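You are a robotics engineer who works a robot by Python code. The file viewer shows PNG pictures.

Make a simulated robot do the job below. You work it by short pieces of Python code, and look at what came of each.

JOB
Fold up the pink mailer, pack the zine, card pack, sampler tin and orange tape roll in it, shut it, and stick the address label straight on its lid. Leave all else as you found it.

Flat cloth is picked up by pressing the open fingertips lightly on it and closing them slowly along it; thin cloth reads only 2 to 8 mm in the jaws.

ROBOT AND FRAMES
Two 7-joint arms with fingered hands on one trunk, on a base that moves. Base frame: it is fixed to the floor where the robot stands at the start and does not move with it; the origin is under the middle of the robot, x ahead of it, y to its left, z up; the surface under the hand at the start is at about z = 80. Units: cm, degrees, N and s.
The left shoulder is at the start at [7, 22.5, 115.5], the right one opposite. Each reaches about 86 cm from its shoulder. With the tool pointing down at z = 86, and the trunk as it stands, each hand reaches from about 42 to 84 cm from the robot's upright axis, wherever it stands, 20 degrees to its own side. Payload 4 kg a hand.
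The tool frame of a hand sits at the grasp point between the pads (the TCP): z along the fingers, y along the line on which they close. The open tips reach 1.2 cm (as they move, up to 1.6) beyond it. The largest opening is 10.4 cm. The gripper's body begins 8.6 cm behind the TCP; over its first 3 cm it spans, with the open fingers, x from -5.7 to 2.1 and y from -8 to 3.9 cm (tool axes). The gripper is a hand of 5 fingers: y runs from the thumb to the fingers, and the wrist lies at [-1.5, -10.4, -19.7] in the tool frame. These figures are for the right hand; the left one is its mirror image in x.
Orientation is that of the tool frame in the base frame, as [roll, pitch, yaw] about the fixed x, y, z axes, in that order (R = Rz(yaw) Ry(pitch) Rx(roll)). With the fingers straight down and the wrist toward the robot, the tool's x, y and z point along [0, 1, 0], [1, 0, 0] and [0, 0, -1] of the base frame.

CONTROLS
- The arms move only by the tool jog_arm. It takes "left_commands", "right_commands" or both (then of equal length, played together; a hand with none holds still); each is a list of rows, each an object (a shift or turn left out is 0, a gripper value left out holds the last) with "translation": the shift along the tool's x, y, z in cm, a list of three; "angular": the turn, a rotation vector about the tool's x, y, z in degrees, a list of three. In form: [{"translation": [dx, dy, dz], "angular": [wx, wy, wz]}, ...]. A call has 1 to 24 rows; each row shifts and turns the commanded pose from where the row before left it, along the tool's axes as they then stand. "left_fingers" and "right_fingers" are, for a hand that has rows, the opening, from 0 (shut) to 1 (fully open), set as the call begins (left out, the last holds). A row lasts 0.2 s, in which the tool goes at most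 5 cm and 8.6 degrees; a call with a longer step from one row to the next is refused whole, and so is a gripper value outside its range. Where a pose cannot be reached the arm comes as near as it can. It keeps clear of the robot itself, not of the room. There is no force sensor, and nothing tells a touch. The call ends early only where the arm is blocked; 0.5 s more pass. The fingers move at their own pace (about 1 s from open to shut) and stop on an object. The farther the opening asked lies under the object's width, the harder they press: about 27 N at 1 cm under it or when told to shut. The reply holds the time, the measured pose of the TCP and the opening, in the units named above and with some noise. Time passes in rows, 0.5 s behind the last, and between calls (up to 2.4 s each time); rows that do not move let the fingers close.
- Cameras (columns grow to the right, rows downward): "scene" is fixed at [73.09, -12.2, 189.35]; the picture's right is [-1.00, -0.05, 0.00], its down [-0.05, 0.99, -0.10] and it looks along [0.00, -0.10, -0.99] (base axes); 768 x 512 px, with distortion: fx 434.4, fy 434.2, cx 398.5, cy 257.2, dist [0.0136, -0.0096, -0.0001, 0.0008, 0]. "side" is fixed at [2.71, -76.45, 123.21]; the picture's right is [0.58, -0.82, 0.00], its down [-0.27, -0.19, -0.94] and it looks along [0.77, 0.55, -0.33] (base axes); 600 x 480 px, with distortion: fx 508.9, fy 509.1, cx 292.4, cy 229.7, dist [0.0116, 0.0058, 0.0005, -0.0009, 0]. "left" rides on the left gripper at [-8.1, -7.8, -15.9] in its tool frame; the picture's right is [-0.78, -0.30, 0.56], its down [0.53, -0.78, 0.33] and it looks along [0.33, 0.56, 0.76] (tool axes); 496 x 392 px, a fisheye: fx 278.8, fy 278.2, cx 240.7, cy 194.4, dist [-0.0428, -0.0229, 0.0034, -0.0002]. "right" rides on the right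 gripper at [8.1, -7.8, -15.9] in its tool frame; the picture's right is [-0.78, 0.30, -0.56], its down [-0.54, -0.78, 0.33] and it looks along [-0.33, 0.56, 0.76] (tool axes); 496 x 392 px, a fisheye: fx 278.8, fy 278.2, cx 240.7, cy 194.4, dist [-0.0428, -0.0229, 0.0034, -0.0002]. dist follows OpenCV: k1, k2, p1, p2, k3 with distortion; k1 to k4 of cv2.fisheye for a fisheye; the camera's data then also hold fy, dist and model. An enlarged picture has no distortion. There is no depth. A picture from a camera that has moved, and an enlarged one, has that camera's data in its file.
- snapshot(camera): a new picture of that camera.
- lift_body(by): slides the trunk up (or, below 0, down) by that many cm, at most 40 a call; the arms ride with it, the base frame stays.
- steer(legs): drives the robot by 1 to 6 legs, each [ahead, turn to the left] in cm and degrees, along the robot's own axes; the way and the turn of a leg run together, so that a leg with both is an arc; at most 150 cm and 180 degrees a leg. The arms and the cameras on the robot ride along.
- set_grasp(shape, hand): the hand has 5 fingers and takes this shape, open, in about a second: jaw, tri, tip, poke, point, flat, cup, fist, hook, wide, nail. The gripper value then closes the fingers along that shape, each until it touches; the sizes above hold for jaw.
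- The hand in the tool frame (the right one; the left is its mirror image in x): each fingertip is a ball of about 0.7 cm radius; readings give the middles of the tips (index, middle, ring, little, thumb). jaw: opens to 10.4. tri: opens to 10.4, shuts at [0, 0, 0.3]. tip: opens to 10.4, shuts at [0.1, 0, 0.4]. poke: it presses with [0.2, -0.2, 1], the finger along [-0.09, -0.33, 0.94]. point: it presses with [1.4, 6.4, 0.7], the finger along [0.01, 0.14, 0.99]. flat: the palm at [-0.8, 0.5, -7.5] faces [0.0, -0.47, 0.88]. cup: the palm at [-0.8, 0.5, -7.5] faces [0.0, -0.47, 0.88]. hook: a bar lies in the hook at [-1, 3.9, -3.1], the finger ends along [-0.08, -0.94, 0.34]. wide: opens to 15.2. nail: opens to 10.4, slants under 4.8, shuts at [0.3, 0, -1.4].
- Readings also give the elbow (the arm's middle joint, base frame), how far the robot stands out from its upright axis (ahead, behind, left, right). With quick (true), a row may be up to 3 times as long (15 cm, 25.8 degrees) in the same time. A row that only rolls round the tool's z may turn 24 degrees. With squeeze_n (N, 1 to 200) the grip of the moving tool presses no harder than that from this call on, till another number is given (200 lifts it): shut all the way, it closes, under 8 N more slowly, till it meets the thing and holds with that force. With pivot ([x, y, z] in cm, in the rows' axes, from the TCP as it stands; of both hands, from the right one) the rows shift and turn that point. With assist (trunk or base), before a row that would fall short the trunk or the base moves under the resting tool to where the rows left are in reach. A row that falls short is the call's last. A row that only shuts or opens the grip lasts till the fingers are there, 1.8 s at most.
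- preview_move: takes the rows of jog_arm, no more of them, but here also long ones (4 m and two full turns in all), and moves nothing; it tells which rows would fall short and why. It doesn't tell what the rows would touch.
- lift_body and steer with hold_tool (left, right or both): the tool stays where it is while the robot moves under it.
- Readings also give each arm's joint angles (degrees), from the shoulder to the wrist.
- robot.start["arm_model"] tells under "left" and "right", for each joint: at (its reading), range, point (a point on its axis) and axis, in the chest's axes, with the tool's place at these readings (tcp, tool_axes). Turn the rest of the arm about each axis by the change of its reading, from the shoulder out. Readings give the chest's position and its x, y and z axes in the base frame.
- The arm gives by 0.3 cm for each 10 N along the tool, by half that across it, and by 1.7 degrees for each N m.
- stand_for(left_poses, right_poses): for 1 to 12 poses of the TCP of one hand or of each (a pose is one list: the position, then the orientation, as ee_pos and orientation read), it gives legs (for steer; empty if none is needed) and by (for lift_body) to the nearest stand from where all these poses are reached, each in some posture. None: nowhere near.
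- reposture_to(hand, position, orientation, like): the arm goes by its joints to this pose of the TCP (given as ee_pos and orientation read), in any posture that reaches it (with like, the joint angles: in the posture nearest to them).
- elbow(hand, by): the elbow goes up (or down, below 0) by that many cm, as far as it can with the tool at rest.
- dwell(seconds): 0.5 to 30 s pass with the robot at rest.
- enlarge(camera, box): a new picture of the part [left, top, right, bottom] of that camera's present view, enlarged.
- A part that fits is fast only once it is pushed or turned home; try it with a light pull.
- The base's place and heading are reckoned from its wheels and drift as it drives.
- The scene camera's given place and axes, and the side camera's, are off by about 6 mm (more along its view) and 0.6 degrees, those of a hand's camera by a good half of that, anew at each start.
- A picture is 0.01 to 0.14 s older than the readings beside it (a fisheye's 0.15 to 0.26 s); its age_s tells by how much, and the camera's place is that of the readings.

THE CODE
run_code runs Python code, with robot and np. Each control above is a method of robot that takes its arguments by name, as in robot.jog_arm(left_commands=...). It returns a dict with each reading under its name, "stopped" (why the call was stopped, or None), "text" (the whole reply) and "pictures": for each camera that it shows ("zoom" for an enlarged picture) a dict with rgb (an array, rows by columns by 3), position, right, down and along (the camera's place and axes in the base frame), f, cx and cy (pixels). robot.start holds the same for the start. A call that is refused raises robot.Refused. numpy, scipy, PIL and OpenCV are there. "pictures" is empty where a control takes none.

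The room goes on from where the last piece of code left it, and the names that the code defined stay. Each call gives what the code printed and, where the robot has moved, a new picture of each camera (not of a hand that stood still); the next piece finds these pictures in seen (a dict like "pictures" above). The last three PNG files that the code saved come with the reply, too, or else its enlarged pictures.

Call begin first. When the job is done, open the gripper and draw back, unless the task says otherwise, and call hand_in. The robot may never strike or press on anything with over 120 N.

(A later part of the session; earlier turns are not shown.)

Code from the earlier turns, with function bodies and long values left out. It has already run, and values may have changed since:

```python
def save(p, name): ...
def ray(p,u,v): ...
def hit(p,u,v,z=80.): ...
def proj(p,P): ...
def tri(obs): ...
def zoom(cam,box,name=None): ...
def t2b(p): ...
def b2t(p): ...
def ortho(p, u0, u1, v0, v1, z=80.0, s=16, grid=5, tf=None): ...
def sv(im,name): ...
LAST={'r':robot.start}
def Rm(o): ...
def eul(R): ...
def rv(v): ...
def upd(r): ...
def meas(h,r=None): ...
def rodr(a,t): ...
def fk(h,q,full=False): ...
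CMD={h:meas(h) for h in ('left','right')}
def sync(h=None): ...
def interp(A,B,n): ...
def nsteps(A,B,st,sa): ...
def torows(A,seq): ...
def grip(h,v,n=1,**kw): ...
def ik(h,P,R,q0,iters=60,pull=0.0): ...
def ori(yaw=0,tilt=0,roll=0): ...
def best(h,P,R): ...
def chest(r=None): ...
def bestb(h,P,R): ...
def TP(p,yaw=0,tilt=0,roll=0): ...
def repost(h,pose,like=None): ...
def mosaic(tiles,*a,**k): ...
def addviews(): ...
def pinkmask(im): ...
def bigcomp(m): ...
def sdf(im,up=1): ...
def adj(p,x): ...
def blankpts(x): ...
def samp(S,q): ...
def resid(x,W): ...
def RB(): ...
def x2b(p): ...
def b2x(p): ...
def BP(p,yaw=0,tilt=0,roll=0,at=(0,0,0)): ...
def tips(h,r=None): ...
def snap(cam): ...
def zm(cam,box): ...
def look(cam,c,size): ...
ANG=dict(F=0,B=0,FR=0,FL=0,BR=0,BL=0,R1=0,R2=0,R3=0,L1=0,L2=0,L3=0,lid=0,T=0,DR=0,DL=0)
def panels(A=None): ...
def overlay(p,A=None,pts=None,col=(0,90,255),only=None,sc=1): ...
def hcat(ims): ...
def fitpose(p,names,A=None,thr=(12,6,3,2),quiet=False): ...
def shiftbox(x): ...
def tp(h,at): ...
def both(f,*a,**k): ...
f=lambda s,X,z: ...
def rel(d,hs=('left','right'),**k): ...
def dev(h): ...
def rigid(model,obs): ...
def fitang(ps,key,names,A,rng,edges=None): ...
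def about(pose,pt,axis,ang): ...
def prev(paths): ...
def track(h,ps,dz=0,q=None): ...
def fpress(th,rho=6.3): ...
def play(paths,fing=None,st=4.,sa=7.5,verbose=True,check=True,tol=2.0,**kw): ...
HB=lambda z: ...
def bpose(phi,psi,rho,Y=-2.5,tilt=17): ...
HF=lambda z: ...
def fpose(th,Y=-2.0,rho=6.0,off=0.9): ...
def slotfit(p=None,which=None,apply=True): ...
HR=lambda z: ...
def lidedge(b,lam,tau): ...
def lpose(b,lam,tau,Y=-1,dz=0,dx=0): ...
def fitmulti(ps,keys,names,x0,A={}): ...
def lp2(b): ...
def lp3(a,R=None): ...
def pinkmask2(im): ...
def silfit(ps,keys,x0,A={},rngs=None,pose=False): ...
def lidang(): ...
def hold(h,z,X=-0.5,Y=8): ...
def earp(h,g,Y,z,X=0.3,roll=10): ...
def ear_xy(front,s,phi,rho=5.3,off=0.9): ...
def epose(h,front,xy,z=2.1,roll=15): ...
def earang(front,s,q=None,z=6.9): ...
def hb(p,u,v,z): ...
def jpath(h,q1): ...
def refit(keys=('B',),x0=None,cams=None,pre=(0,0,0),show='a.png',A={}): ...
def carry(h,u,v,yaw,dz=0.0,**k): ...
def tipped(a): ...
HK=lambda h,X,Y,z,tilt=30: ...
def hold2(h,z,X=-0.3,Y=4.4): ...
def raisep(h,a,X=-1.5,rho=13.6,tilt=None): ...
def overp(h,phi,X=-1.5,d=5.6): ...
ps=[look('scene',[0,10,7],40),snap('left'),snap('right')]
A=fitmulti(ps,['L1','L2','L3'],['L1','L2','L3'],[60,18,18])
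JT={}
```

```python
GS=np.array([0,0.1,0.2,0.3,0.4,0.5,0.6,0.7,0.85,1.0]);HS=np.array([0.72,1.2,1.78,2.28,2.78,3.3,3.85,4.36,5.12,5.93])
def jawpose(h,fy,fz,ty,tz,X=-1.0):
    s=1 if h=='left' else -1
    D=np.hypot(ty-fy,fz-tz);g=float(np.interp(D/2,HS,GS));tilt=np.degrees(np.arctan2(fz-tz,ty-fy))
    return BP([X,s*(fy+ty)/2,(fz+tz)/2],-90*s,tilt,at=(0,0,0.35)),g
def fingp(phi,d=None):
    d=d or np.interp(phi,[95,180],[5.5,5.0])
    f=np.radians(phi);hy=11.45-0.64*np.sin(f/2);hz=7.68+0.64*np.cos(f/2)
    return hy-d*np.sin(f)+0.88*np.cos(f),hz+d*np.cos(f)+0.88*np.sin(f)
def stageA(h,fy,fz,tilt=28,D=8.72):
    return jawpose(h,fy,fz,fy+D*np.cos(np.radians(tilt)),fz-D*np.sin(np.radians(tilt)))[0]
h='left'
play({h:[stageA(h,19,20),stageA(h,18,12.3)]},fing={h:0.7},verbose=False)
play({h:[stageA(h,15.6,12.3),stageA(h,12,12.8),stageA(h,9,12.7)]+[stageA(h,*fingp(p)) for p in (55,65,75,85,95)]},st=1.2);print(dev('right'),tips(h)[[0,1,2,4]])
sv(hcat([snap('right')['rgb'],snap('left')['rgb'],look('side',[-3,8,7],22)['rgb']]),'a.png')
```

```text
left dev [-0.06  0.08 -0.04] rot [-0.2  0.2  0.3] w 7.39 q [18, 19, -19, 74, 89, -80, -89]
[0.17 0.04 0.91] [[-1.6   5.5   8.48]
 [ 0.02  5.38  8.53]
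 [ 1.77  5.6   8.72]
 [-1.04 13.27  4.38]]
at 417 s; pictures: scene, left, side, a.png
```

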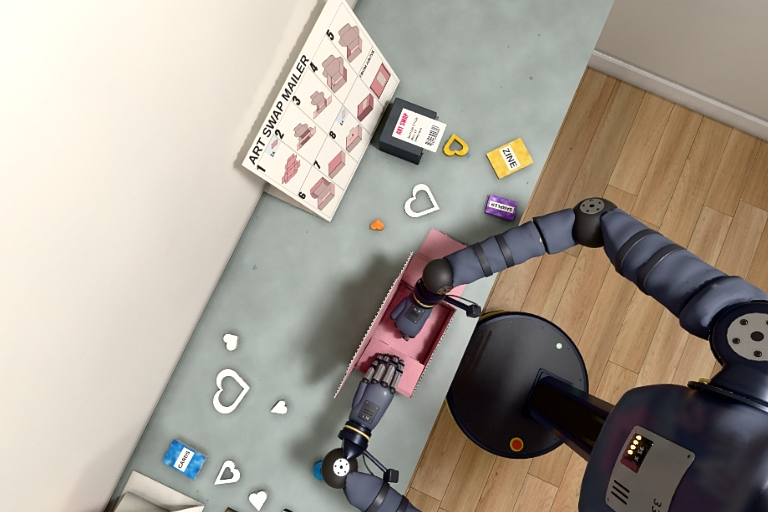

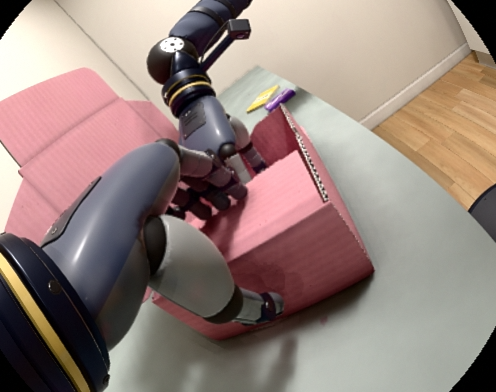

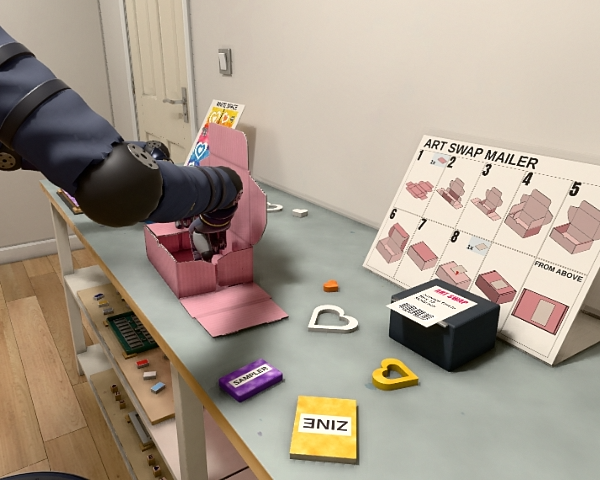

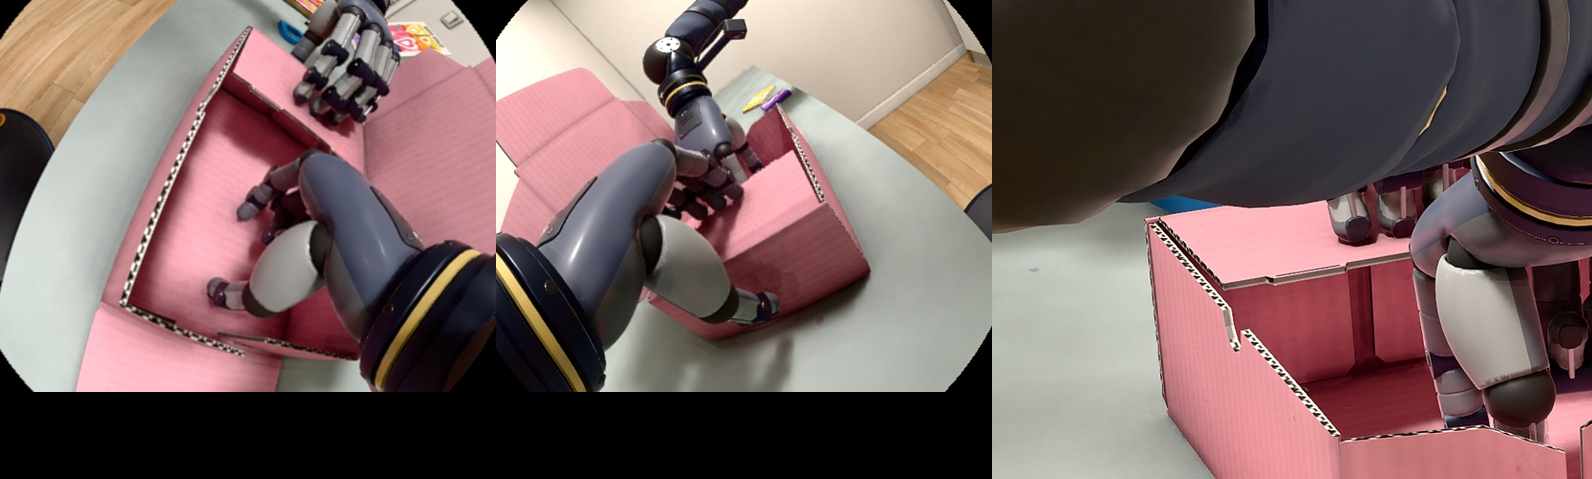

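```python
def stageB(h,phi,ty=12.3,bias=0.15):
    fy,fz=fingp(phi);tz=np.interp(phi,[95,140,180],[4.4,3.7,2.8])
    P,g=jawpose(h,fy+bias,fz,ty,tz)
    r=play({h:[P]},fing={h:g},st=1.0,verbose=False);t=tips(h)
    print(phi,'g',round(g,2),'w',r[h+'_width'],'want',round(fy,2),round(fz,2),'idx',t[0],'mid',t[1],'th',t[4],'dev',dev(h))
for phi in (100,110,120,130,140,150): stageB(h,phi)
print(dev('right'))
sv(hcat([snap('right')['rgb'],snap('left')['rgb'],look('side',[-3,8,5],22)['rgb']]),'a.png')
```

```text
100 g 0.6 w 6.52 want 5.42 8.01 idx [-1.67  5.42  8.01] mid [0.09 5.24 8.29] th [-1.1  12.38  4.42] dev [-0.    0.18 -0.06]
110 g 0.55 w 5.53 want 5.54 7.02 idx [-1.65  5.89  6.94] mid [-0.    5.85  7.03] th [-1.14 12.22  4.46] dev [-0.09  0.27  0.03]
120 g 0.51 w 5.28 want 5.82 6.09 idx [-1.43  5.99  6.14] mid [0.2  5.92 6.22] th [-0.83 12.36  4.17] dev [0.13 0.21 0.1 ]
130 g 0.45 w 4.85 want 6.25 5.22 idx [-1.68  6.33  5.16] mid [0.01 6.1  5.14] th [-1.12 12.25  4.  ] dev [-0.09  0.13 -0.04]
140 g 0.38 w 4.35 want 6.81 4.45 idx [-1.66  6.84  4.58] mid [0.05 6.76 4.68] th [-1.14 12.23  3.95] dev [-0.06  0.08  0.14]
150 g 0.31 w 3.85 want 7.48 3.8 idx [-1.63  7.47  3.88] mid [0.08 7.42 3.95] th [-1.07 12.15  3.63] dev [-0.03  0.09  0.02]
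[0.16 0.04 0.91]
at 423 s; pictures: scene, left, side, a.png
```

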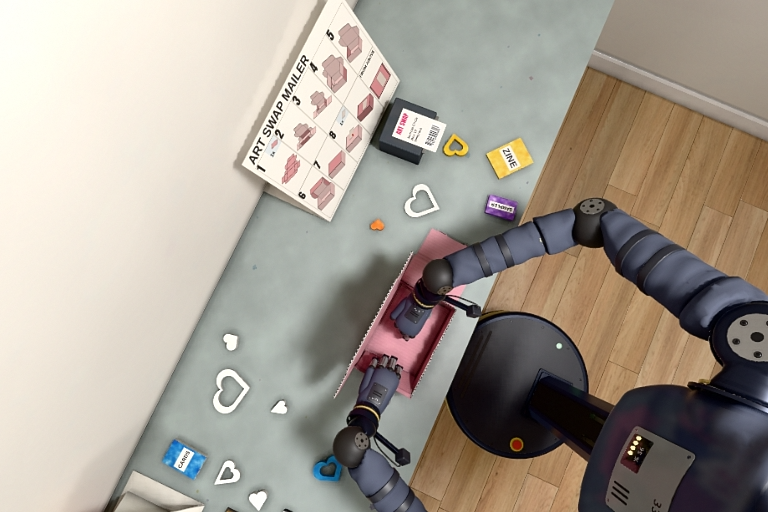

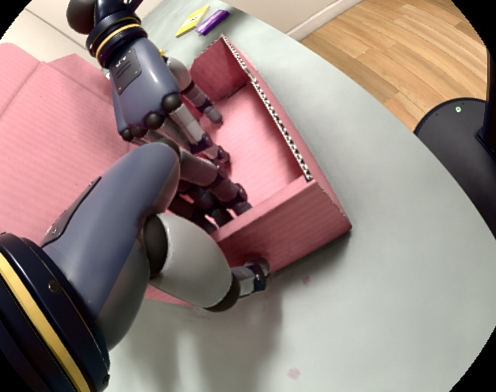

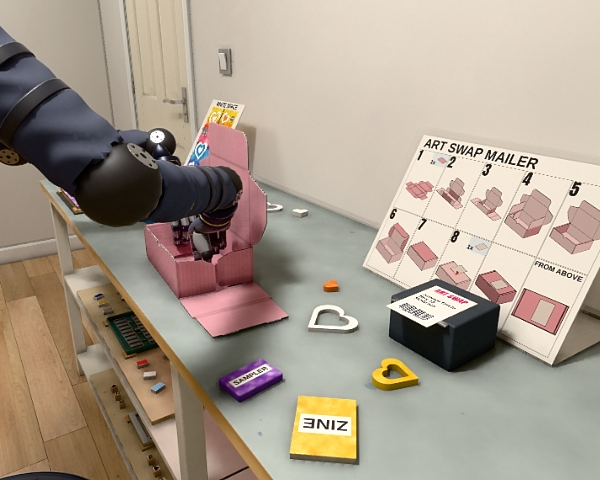

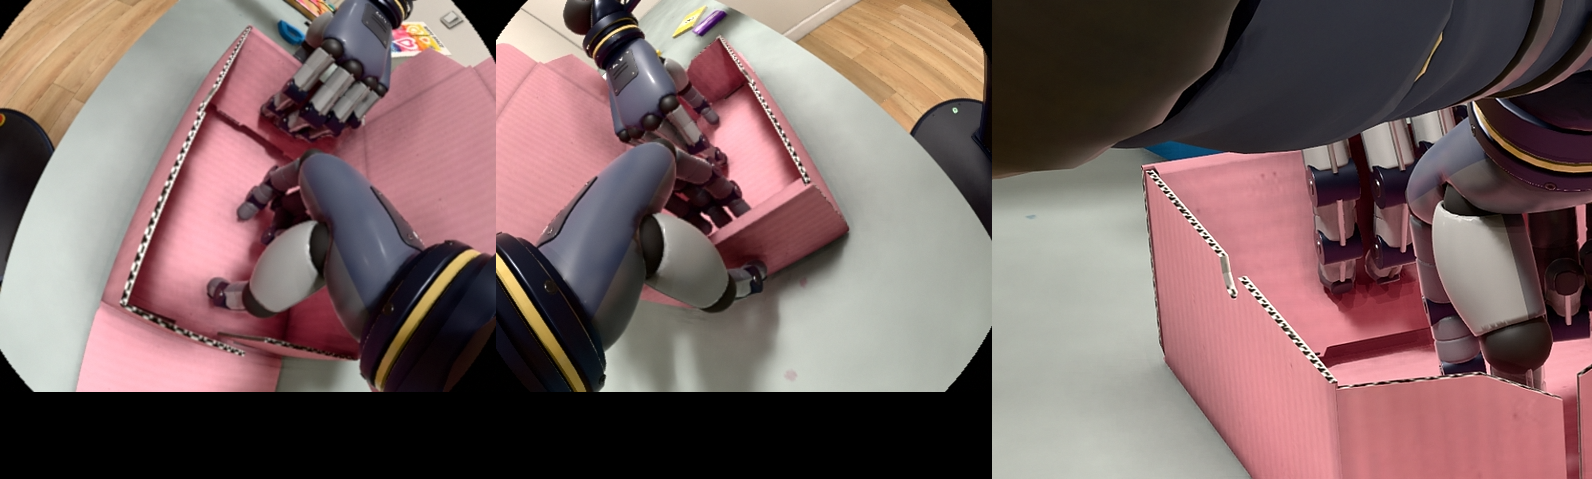

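```python
for phi in (158,166,173,180): stageB(h,phi,ty=12.25)
sv(hcat([look('right',[-3,10,1],10)['rgb'],look('side',[-3,10,2],12)['rgb']]),'b.png')
r=grip(h,0,n=3);print(r[h+'_width'],tips(h),dev(h),dev('right'))
sv(hcat([look('right',[-3,10,1],10)['rgb'],look('side',[-3,10,2],12)['rgb']]),'a.png')
```

```text
158 g 0.25 w 2.92 want 8.08 3.38 idx [-1.7   8.66  3.43] mid [0.15 8.49 3.64] th [-1.07 12.09  3.66] dev [-0.05  0.34  0.07]
166 g 0.18 w 2.49 want 8.73 3.04 idx [-1.69  8.73  3.4 ] mid [0.05 8.57 3.47] th [-1.03 12.06  3.58] dev [-0.03  0.08  0.37]
173 g 0.13 w 2.27 want 9.32 2.82 idx [-1.61  8.82  3.44] mid [0.02 8.78 3.48] th [-1.02 12.08  3.62] dev [-0.03 -0.2   0.57]
180 g 0.08 w 2.22 want 9.93 2.68 idx [-1.6   8.95  3.35] mid [0.04 8.9  3.39] th [-1.02 12.2   3.53] dev [-0.02 -0.37  0.63]
2.23 [[-1.57  8.95  3.34]
 [-0.09  8.89  3.33]
 [ 1.83  8.99  3.61]
 [ 3.25  8.98  4.85]
 [-0.99 12.21  3.52]] [ 0.01 -0.37  0.62] [ 0.01 -0.02  0.97]
at 426 s; pictures: scene, left, side, b.png, a.png
```

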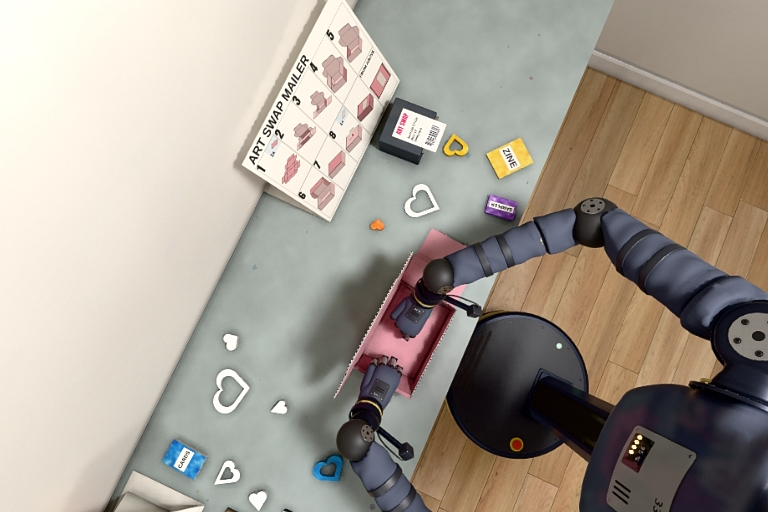

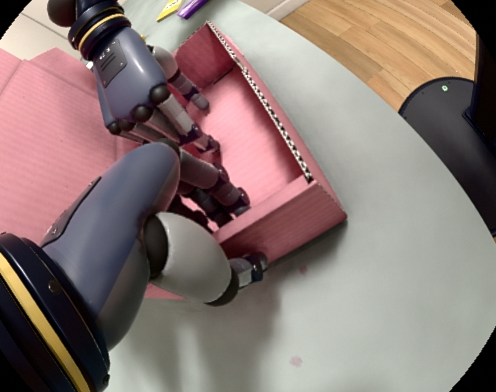

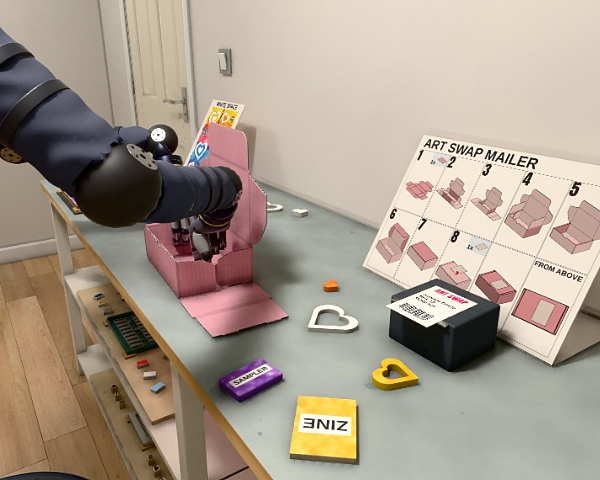

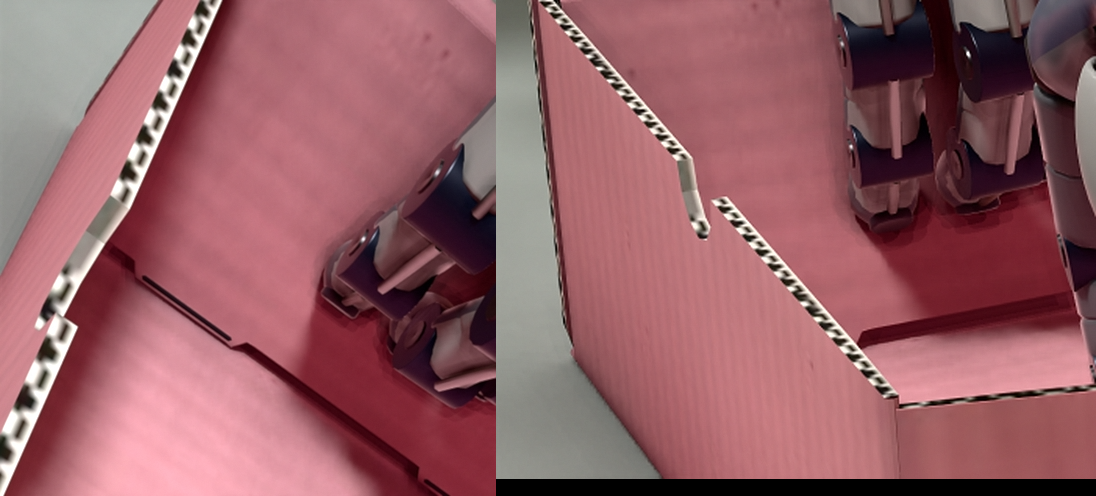

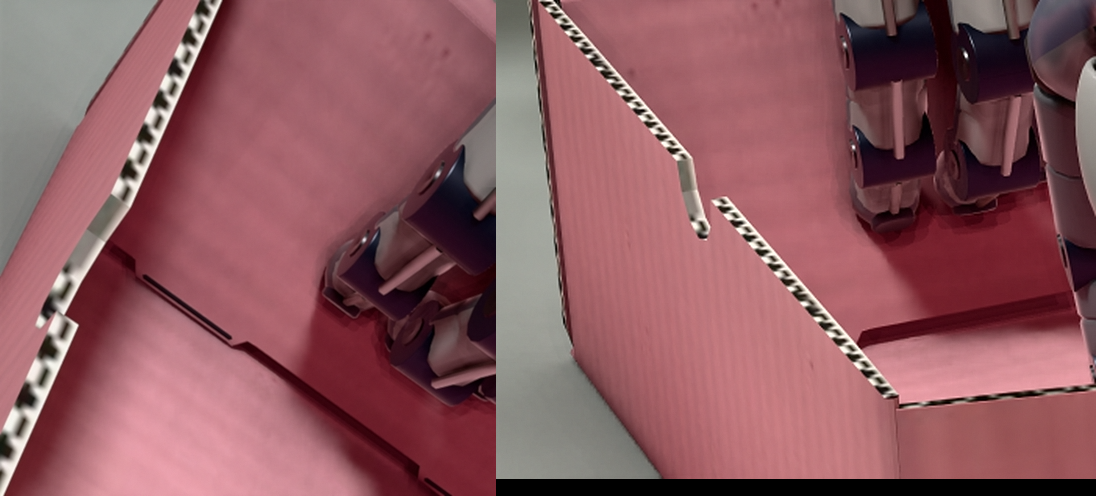

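```python
for dz in (0.35,0.3,0.25):
    rel([0,0,dz],hs=(h,),verbose=False);r=LAST['r'];t=tips(h);print(r[h+'_width'],t[0],t[4],dev(h),dev('right'))
sv(hcat([look('right',[-3,10,1],10)['rgb'],look('side',[-3,10,2],12)['rgb'],look('left',[-7,11,7],8)['rgb']]),'a.png')
```

```text
2.18 [-1.58  8.98  3.38] [-0.98 12.1   3.61] [-0.   -0.34  0.31] [ 0.02 -0.02  0.97]
2.16 [-1.57  9.07  3.41] [-0.99 12.19  3.64] [-0.   -0.25  0.04] [0.04 0.03 0.97]
2.04 [-1.67  9.43  3.59] [-0.91 12.25  3.78] [-0.01 -0.06 -0.03] [0.05 0.18 0.79]
at 429 s; pictures: scene, left, side, a.png
```

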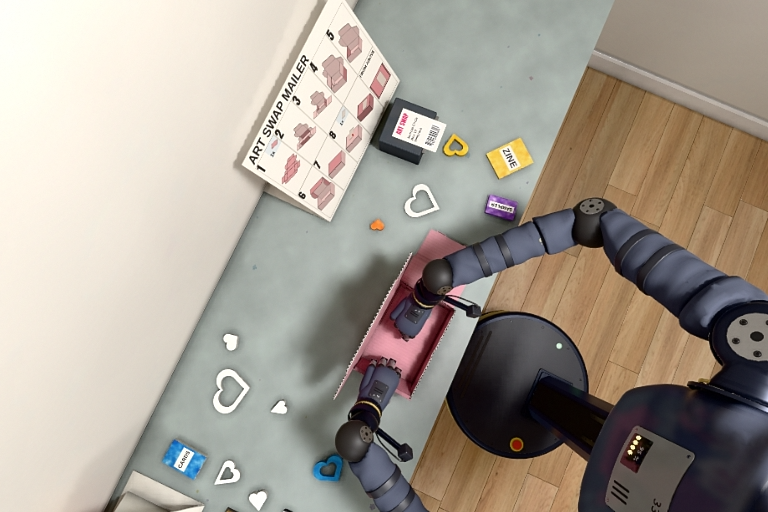

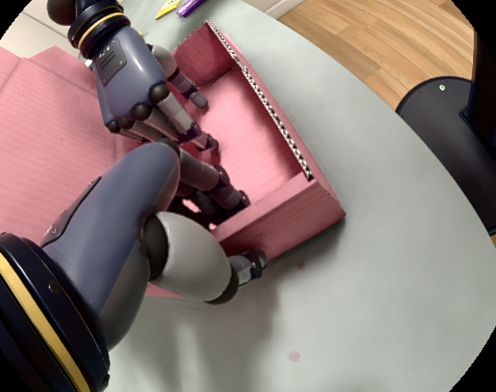

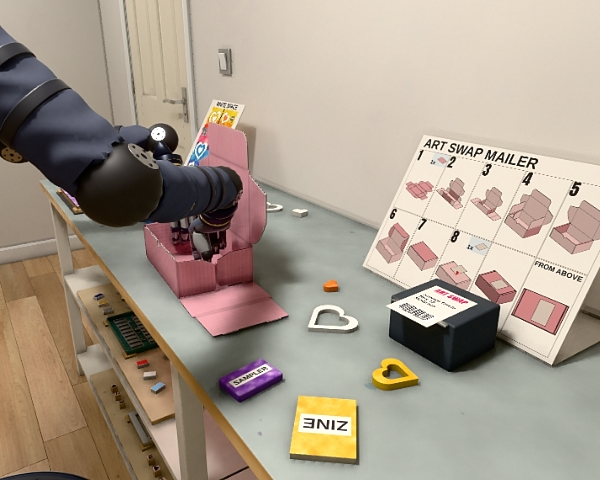

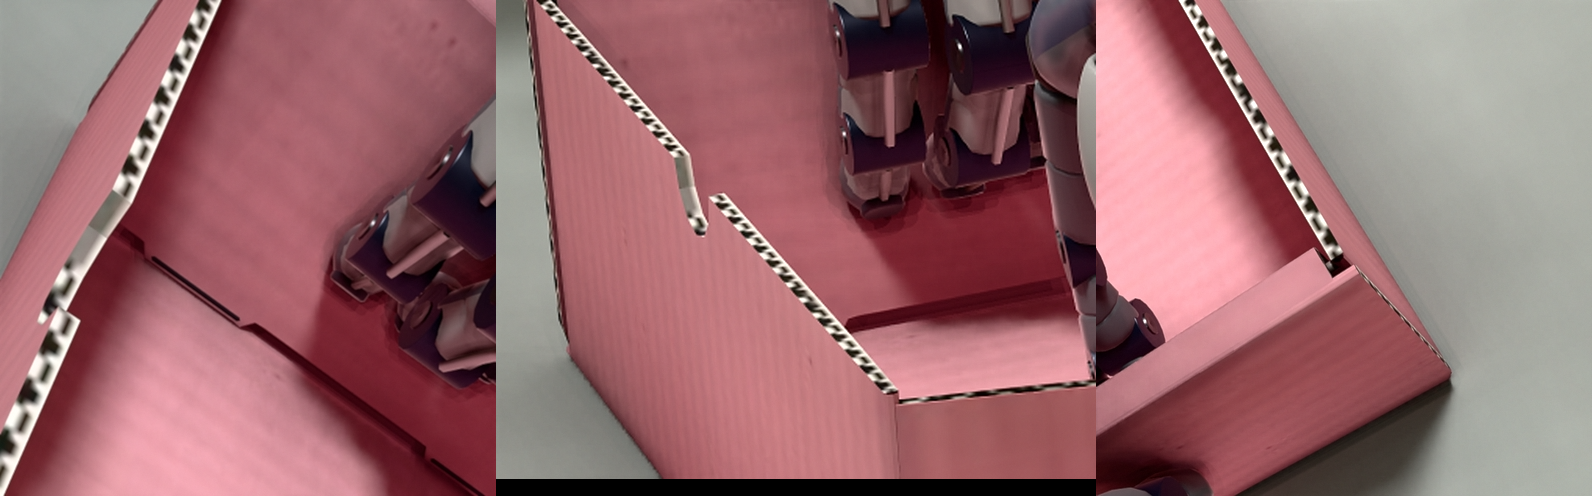

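```python
for d in ([0,0.2,0.12],[0,0.15,0.12]):
    rel(d,hs=(h,),verbose=False);r=LAST['r'];t=tips(h);print(r[h+'_width'],t[0],t[4],dev(h),dev('right'))
sv(hcat([look('right',[-3,10,1],10)['rgb'],look('side',[-3,10,2],12)['rgb'],look('left',[-7,11,7],8)['rgb']]),'a.png')
```

```text
1.27 [-1.46 10.38  3.35] [-1.01 12.24  3.74] [-0.02  0.18 -0.33] [0.1  0.2  0.82]
1.15 [-1.32 10.28  3.69] [-0.87 12.09  4.01] [ 0.05 -0.04 -0.14] [ 0.17 -0.02  0.94]
at 433 s; pictures: scene, left, side, a.png
```

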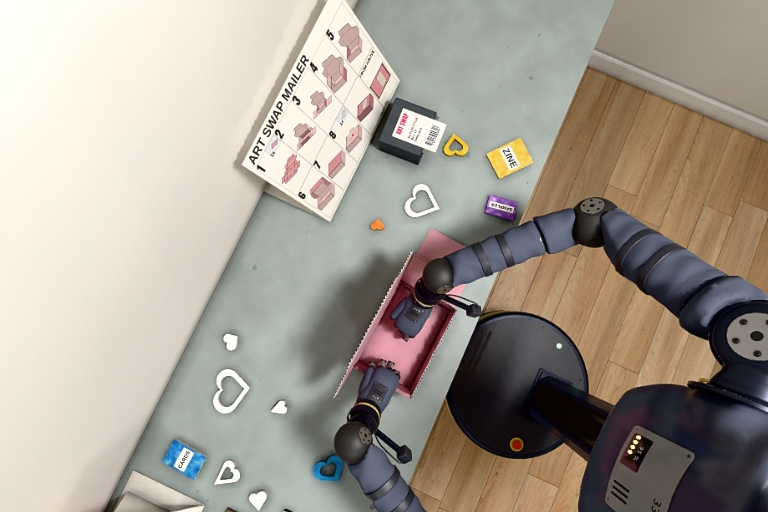

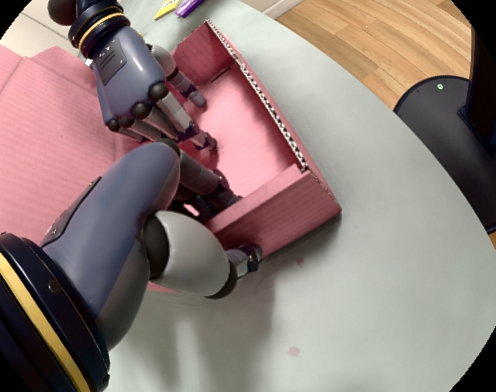

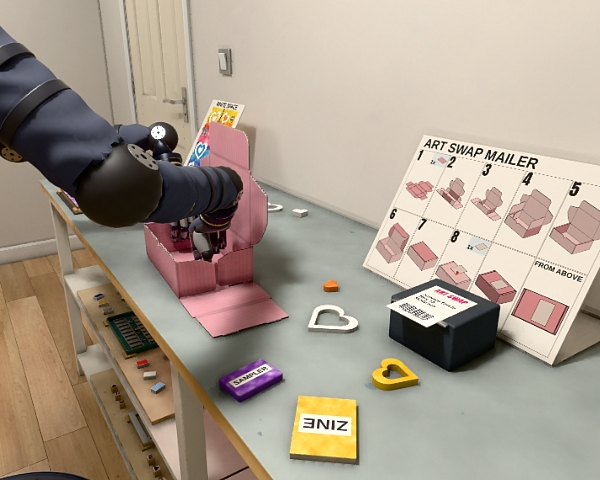

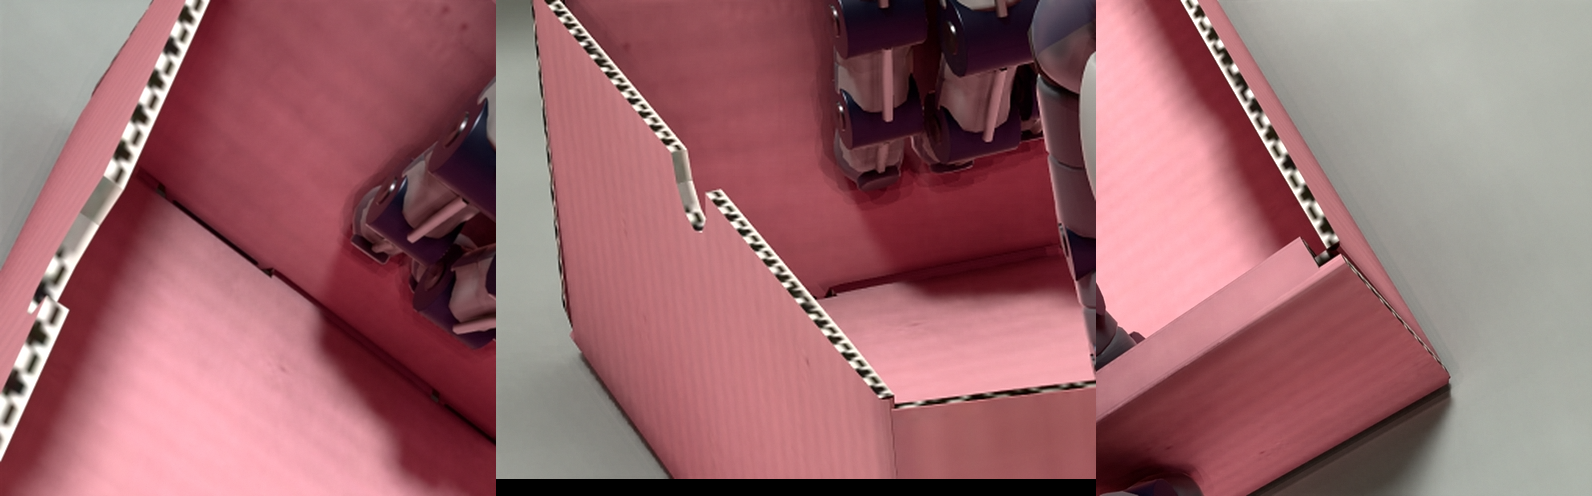

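```python
rel([0,0,-0.7],hs=(h,))
grip(h,0.2,n=2);rel([0,0,0.4],hs=(h,),verbose=False);grip(h,0.4,n=2)
sv(hcat([look('right',[-3,10,1],10)['rgb'],look('side',[-3,10,2],12)['rgb'],look('left',[-7,11,7],8)['rgb']]),'b.png')
rel([0,0,9],hs=(h,),verbose=False)
play({h:[BP([-2,20,18],-80,10)]},verbose=False)
sv(hcat([look('right',[0,10,3],16)['rgb'],look('scene',[0,10,4],22)['rgb']]),'a.png')
```

```text
left dev [0.05 0.08 0.14] rot [-0.1  0.  -0. ] w 1.11 q [24, 22, -33, 83, 61, -78, -67]
at 440 s; pictures: scene, right, left, side, b.png, a.png
```

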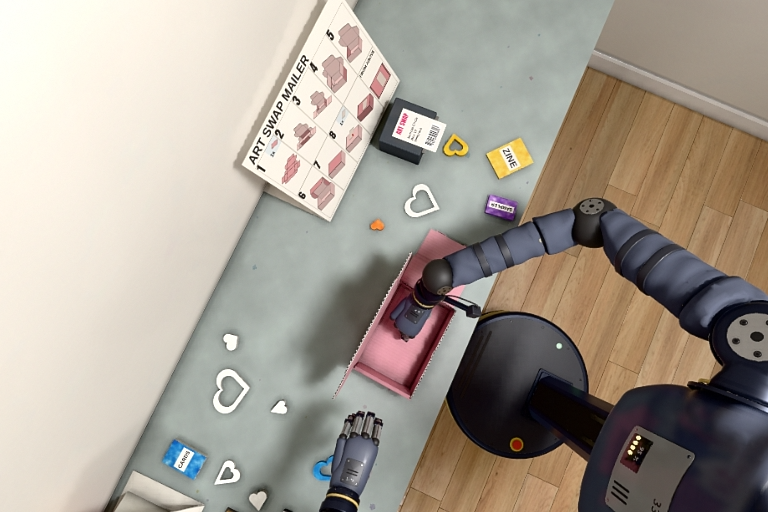

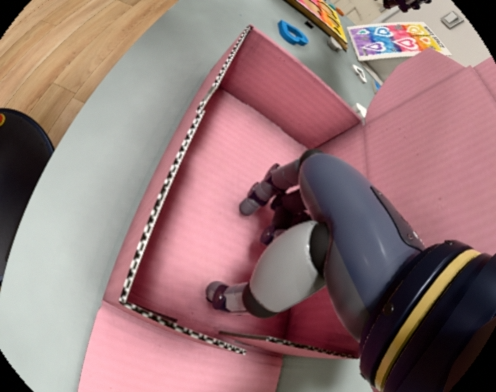

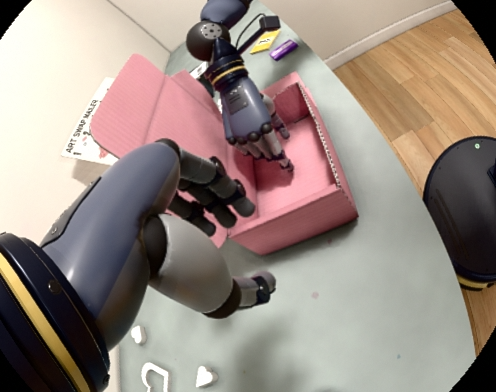

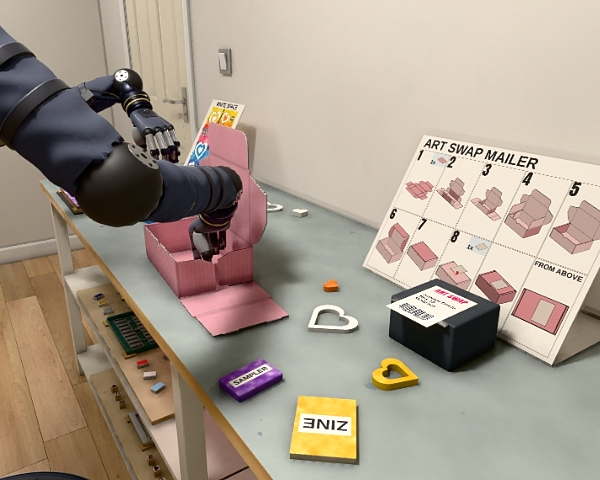

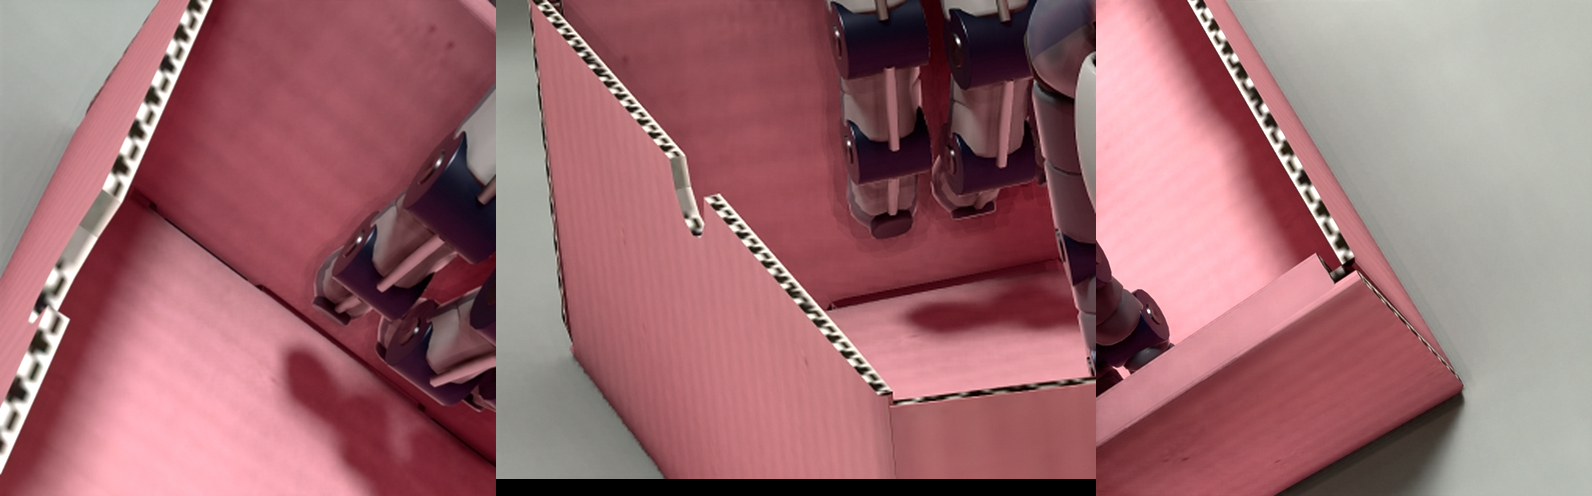

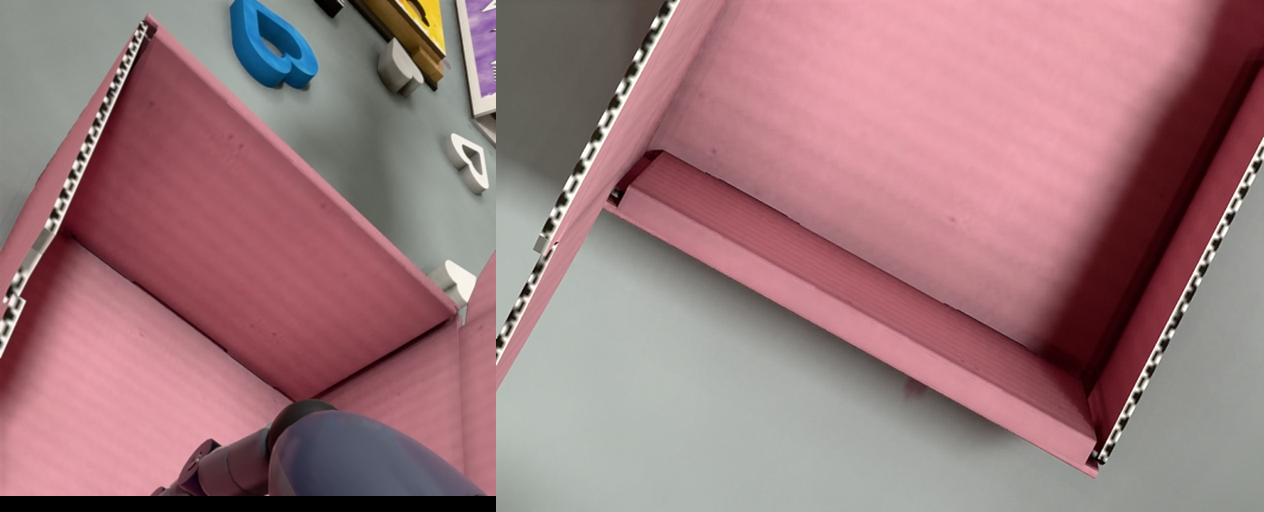

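```python
ANG.update(L1=89,L2=91,L3=90,FL=90,BL=90)
c=CMD['right']
play({'right':[(c[0]+[0,0,12],c[1])]},verbose=False)
play({'right':[BP([-2,-28,15],80,10)]})
upd(robot.set_grasp(shape='nail',hand='right'))
play({'right':[HK('right',-3.5,31,10)],'left':[BP([-5,10,16],-40,0)]},fing={'right':0.45})
refit(('B',),A=dict(F=90));slotfit(apply=False)
play({'left':[BP([-7.4,2.5,12],-6,0)]},fing={'left':0.35})
play({'left':[BP([-7.4,2.5,5.0],-6,0)]},st=2)
r=grip('left',0,n=3,squeeze_n=15);print(r['left_width'],r['left_fingertips'])
refit(('B',),A=dict(F=90),show='b.png')
```

```text
right dev [ 0.15 -0.05  0.23] rot [ 0.2 -0.1 -0. ] w 5.87 q [28, 67, -45, 96, 114, -57, -74]
right dev [-0.01  0.13  0.29] rot [ 0.  -0.1  0.3] w 4.73 q [22, 56, -41, 74, 133, -73, -106]
left dev [ 0.05 -0.01 -0.05] rot [0.2 0.4 0.2] w 4.18 q [10, 22, -25, 123, 30, -83, -3]
{'B': 87.9} [66.38 22.27 79.95] -25.4
slots []
left dev [-0.08  0.03  0.08] rot [0.  0.2 0.1] w 3.53 q [4, 8, -43, 120, -12, -88, 35]
left dev [-0.11 -0.12  0.18] rot [ 0.1  0.4 -0. ] w 3.53 q [3, 12, -47, 110, -13, -76, 42]
0.08 [[-0.66, 0.63, 0.29], [1.11, 0.6, 0.29], [2.83, 0.38, -0.02], [4.21, 0.43, -1.19], [-0.18, -0.7, 0.17]]
{'B': 87.8} [66.36 22.39 79.95] -24.9
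at 452 s; pictures: scene, right, left, side, a.png, b.png
```

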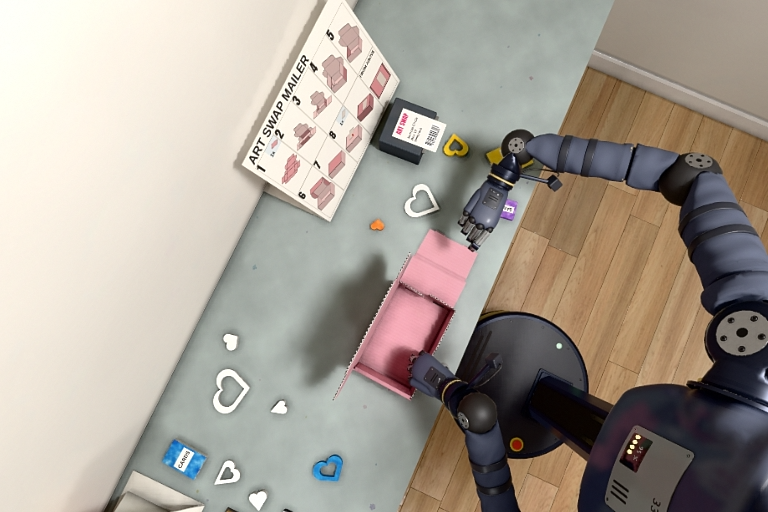

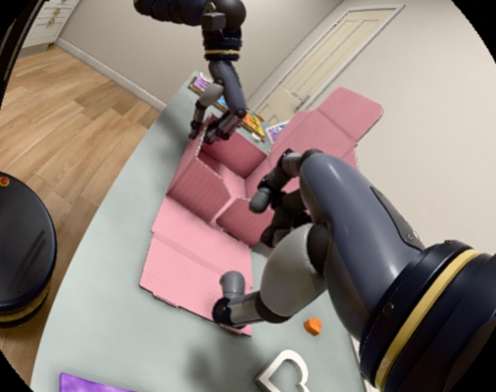

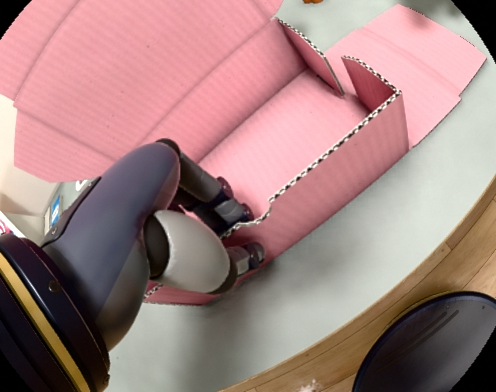

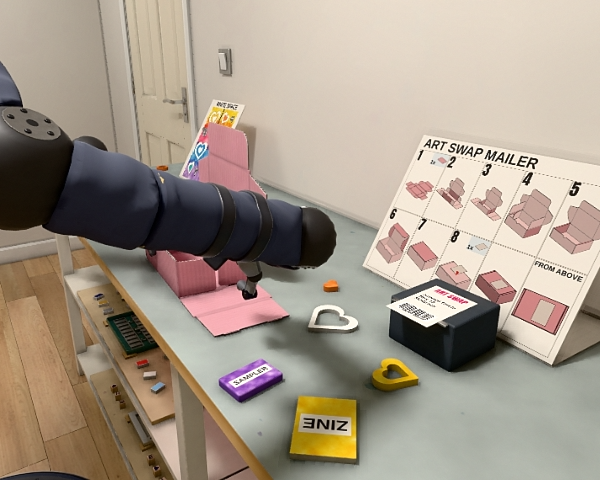

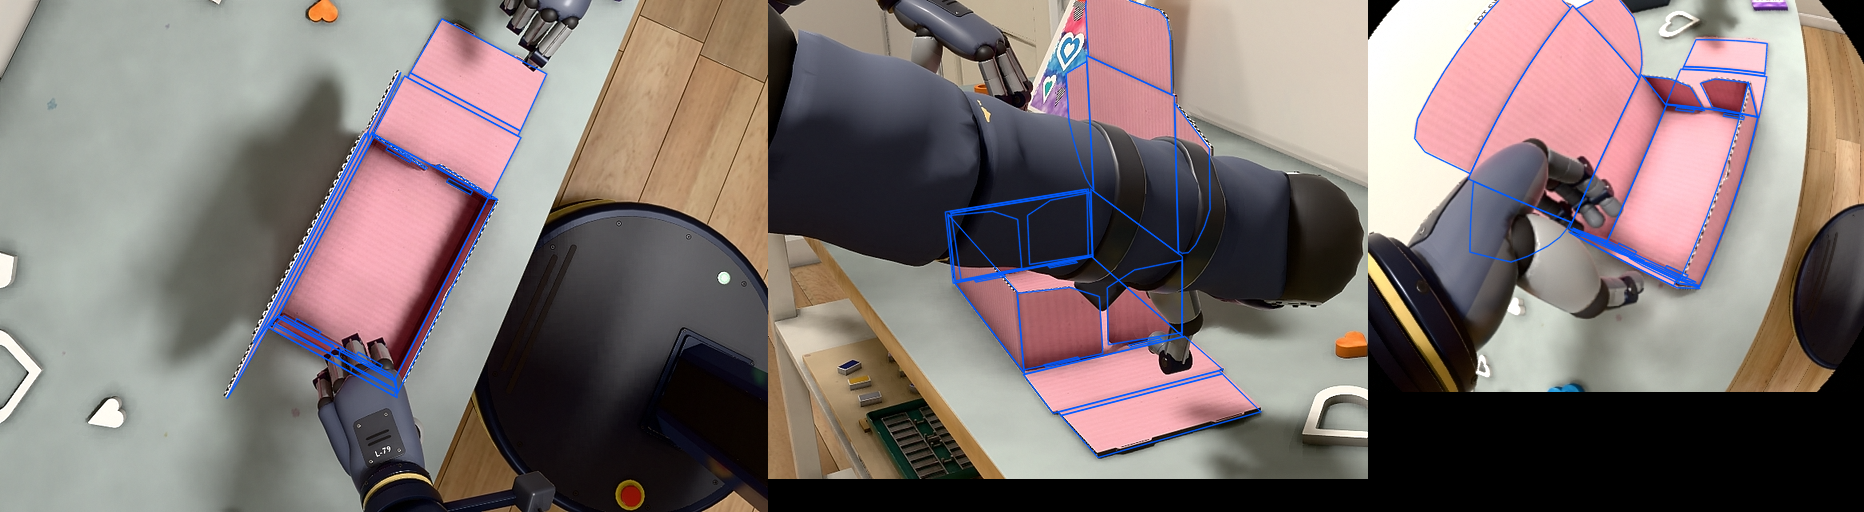

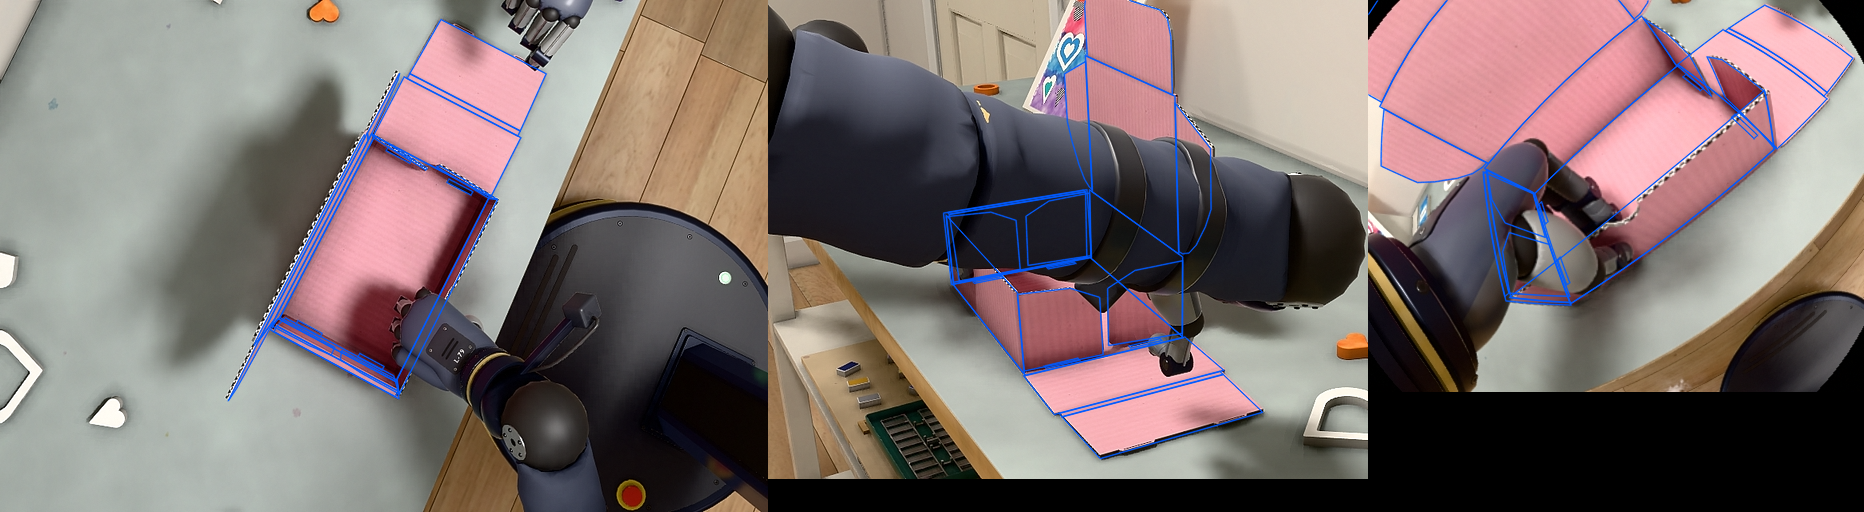

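```python
PIN=CMD['left']
play({'left':[tipped(a) for a in (4,8,12,16)]},st=1)
play({'right':[HK('right',-3.5,28.6,1.5)]},st=2.5)
print(tips('right')[4])
sv(hcat([snap('left')['rgb'],look('right',[-3,-26,2],14)['rgb']]),'a.png')
```

```text
left dev [0.01 0.01 0.01] rot [-0.   0.2  0.1] w 0.04 q [16, 13, -48, 110, 4, -89, 43]
right dev [ 0.19 -0.09  0.15] rot [ 0.  -0.  -0.1] w 4.73 q [23, 44, -44, 57, 129, -75, -116]
[ -3.43 -28.67   1.66]
at 455 s; pictures: scene, right, left, side, a.png
```

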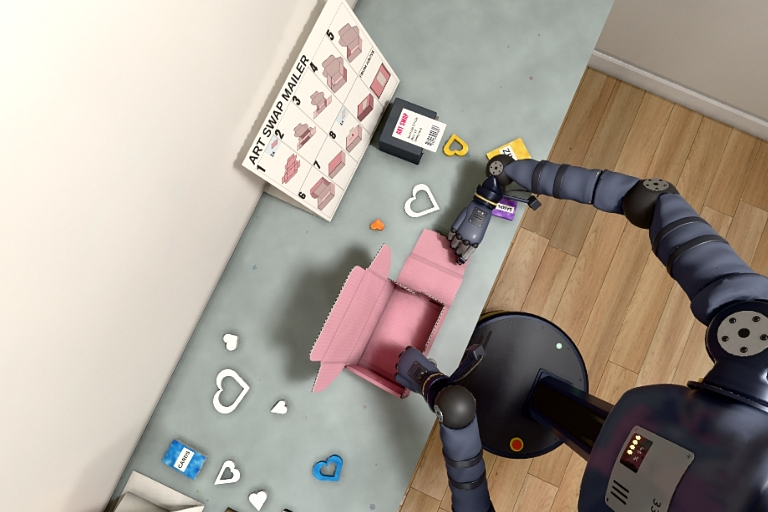

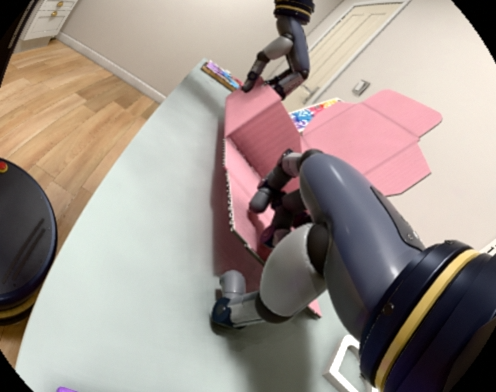

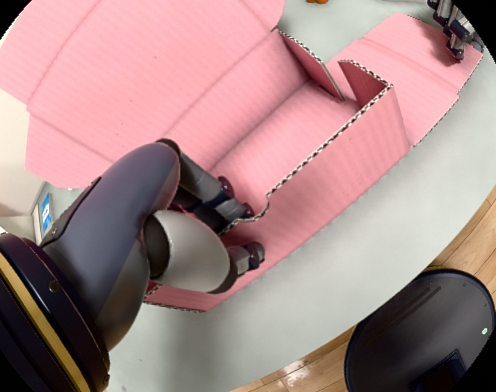

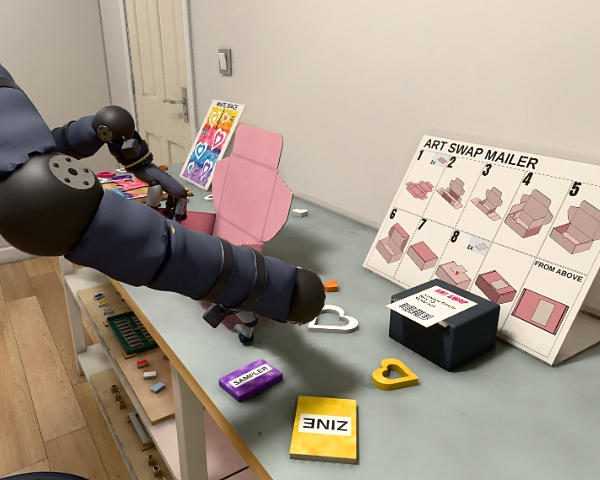

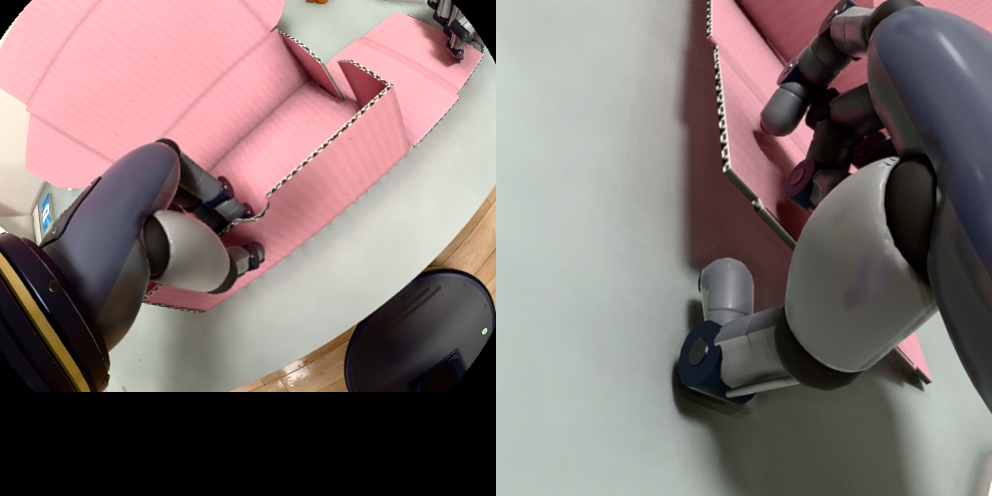

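```python
play({'right':[HK('right',-3.5,25.2,1.5)]},st=1,verbose=False)
play({'left':[tipped(a) for a in (12,8,4,0)]},st=1,verbose=False)
grip('left',0.35,n=2,squeeze_n=200)
c=CMD['left']
play({'left':[(c[0]+[0,0,8],c[1])]},verbose=False)
play({'left':[BP([-3,3.6,14],-50,0),BP([-1,3.6,13],-82,0)]})
upd(robot.set_grasp(shape='tip',hand='left'));grip('left',0.55)
refit(('B','R1'),x0=[88,7],A=dict(F=90));slotfit(apply=False)
ps=[look('scene',[0,-10,5],24),snap('left')]
A=fitmulti(ps,['FR','BR'],['FR','BR'],[87,95],A=dict(F=90));print(A)
sv(hcat([overlay(q,A,only=['FR','BR','slotR1','slotR-1']) for q in ps]),'b.png')
```

```text
left dev [ 0.08 -0.06  0.06] rot [0.2 0.2 0.2] w 3.57 q [38, 28, -53, 97, 67, -69, -36]
{'B': 87.9, 'R1': 6.2} [66.66 23.12 79.95] -22.1
slots []
{'FR': 83.5, 'BR': 94.0}
at 467 s; pictures: scene, right, left, side, a.png, b.png
```

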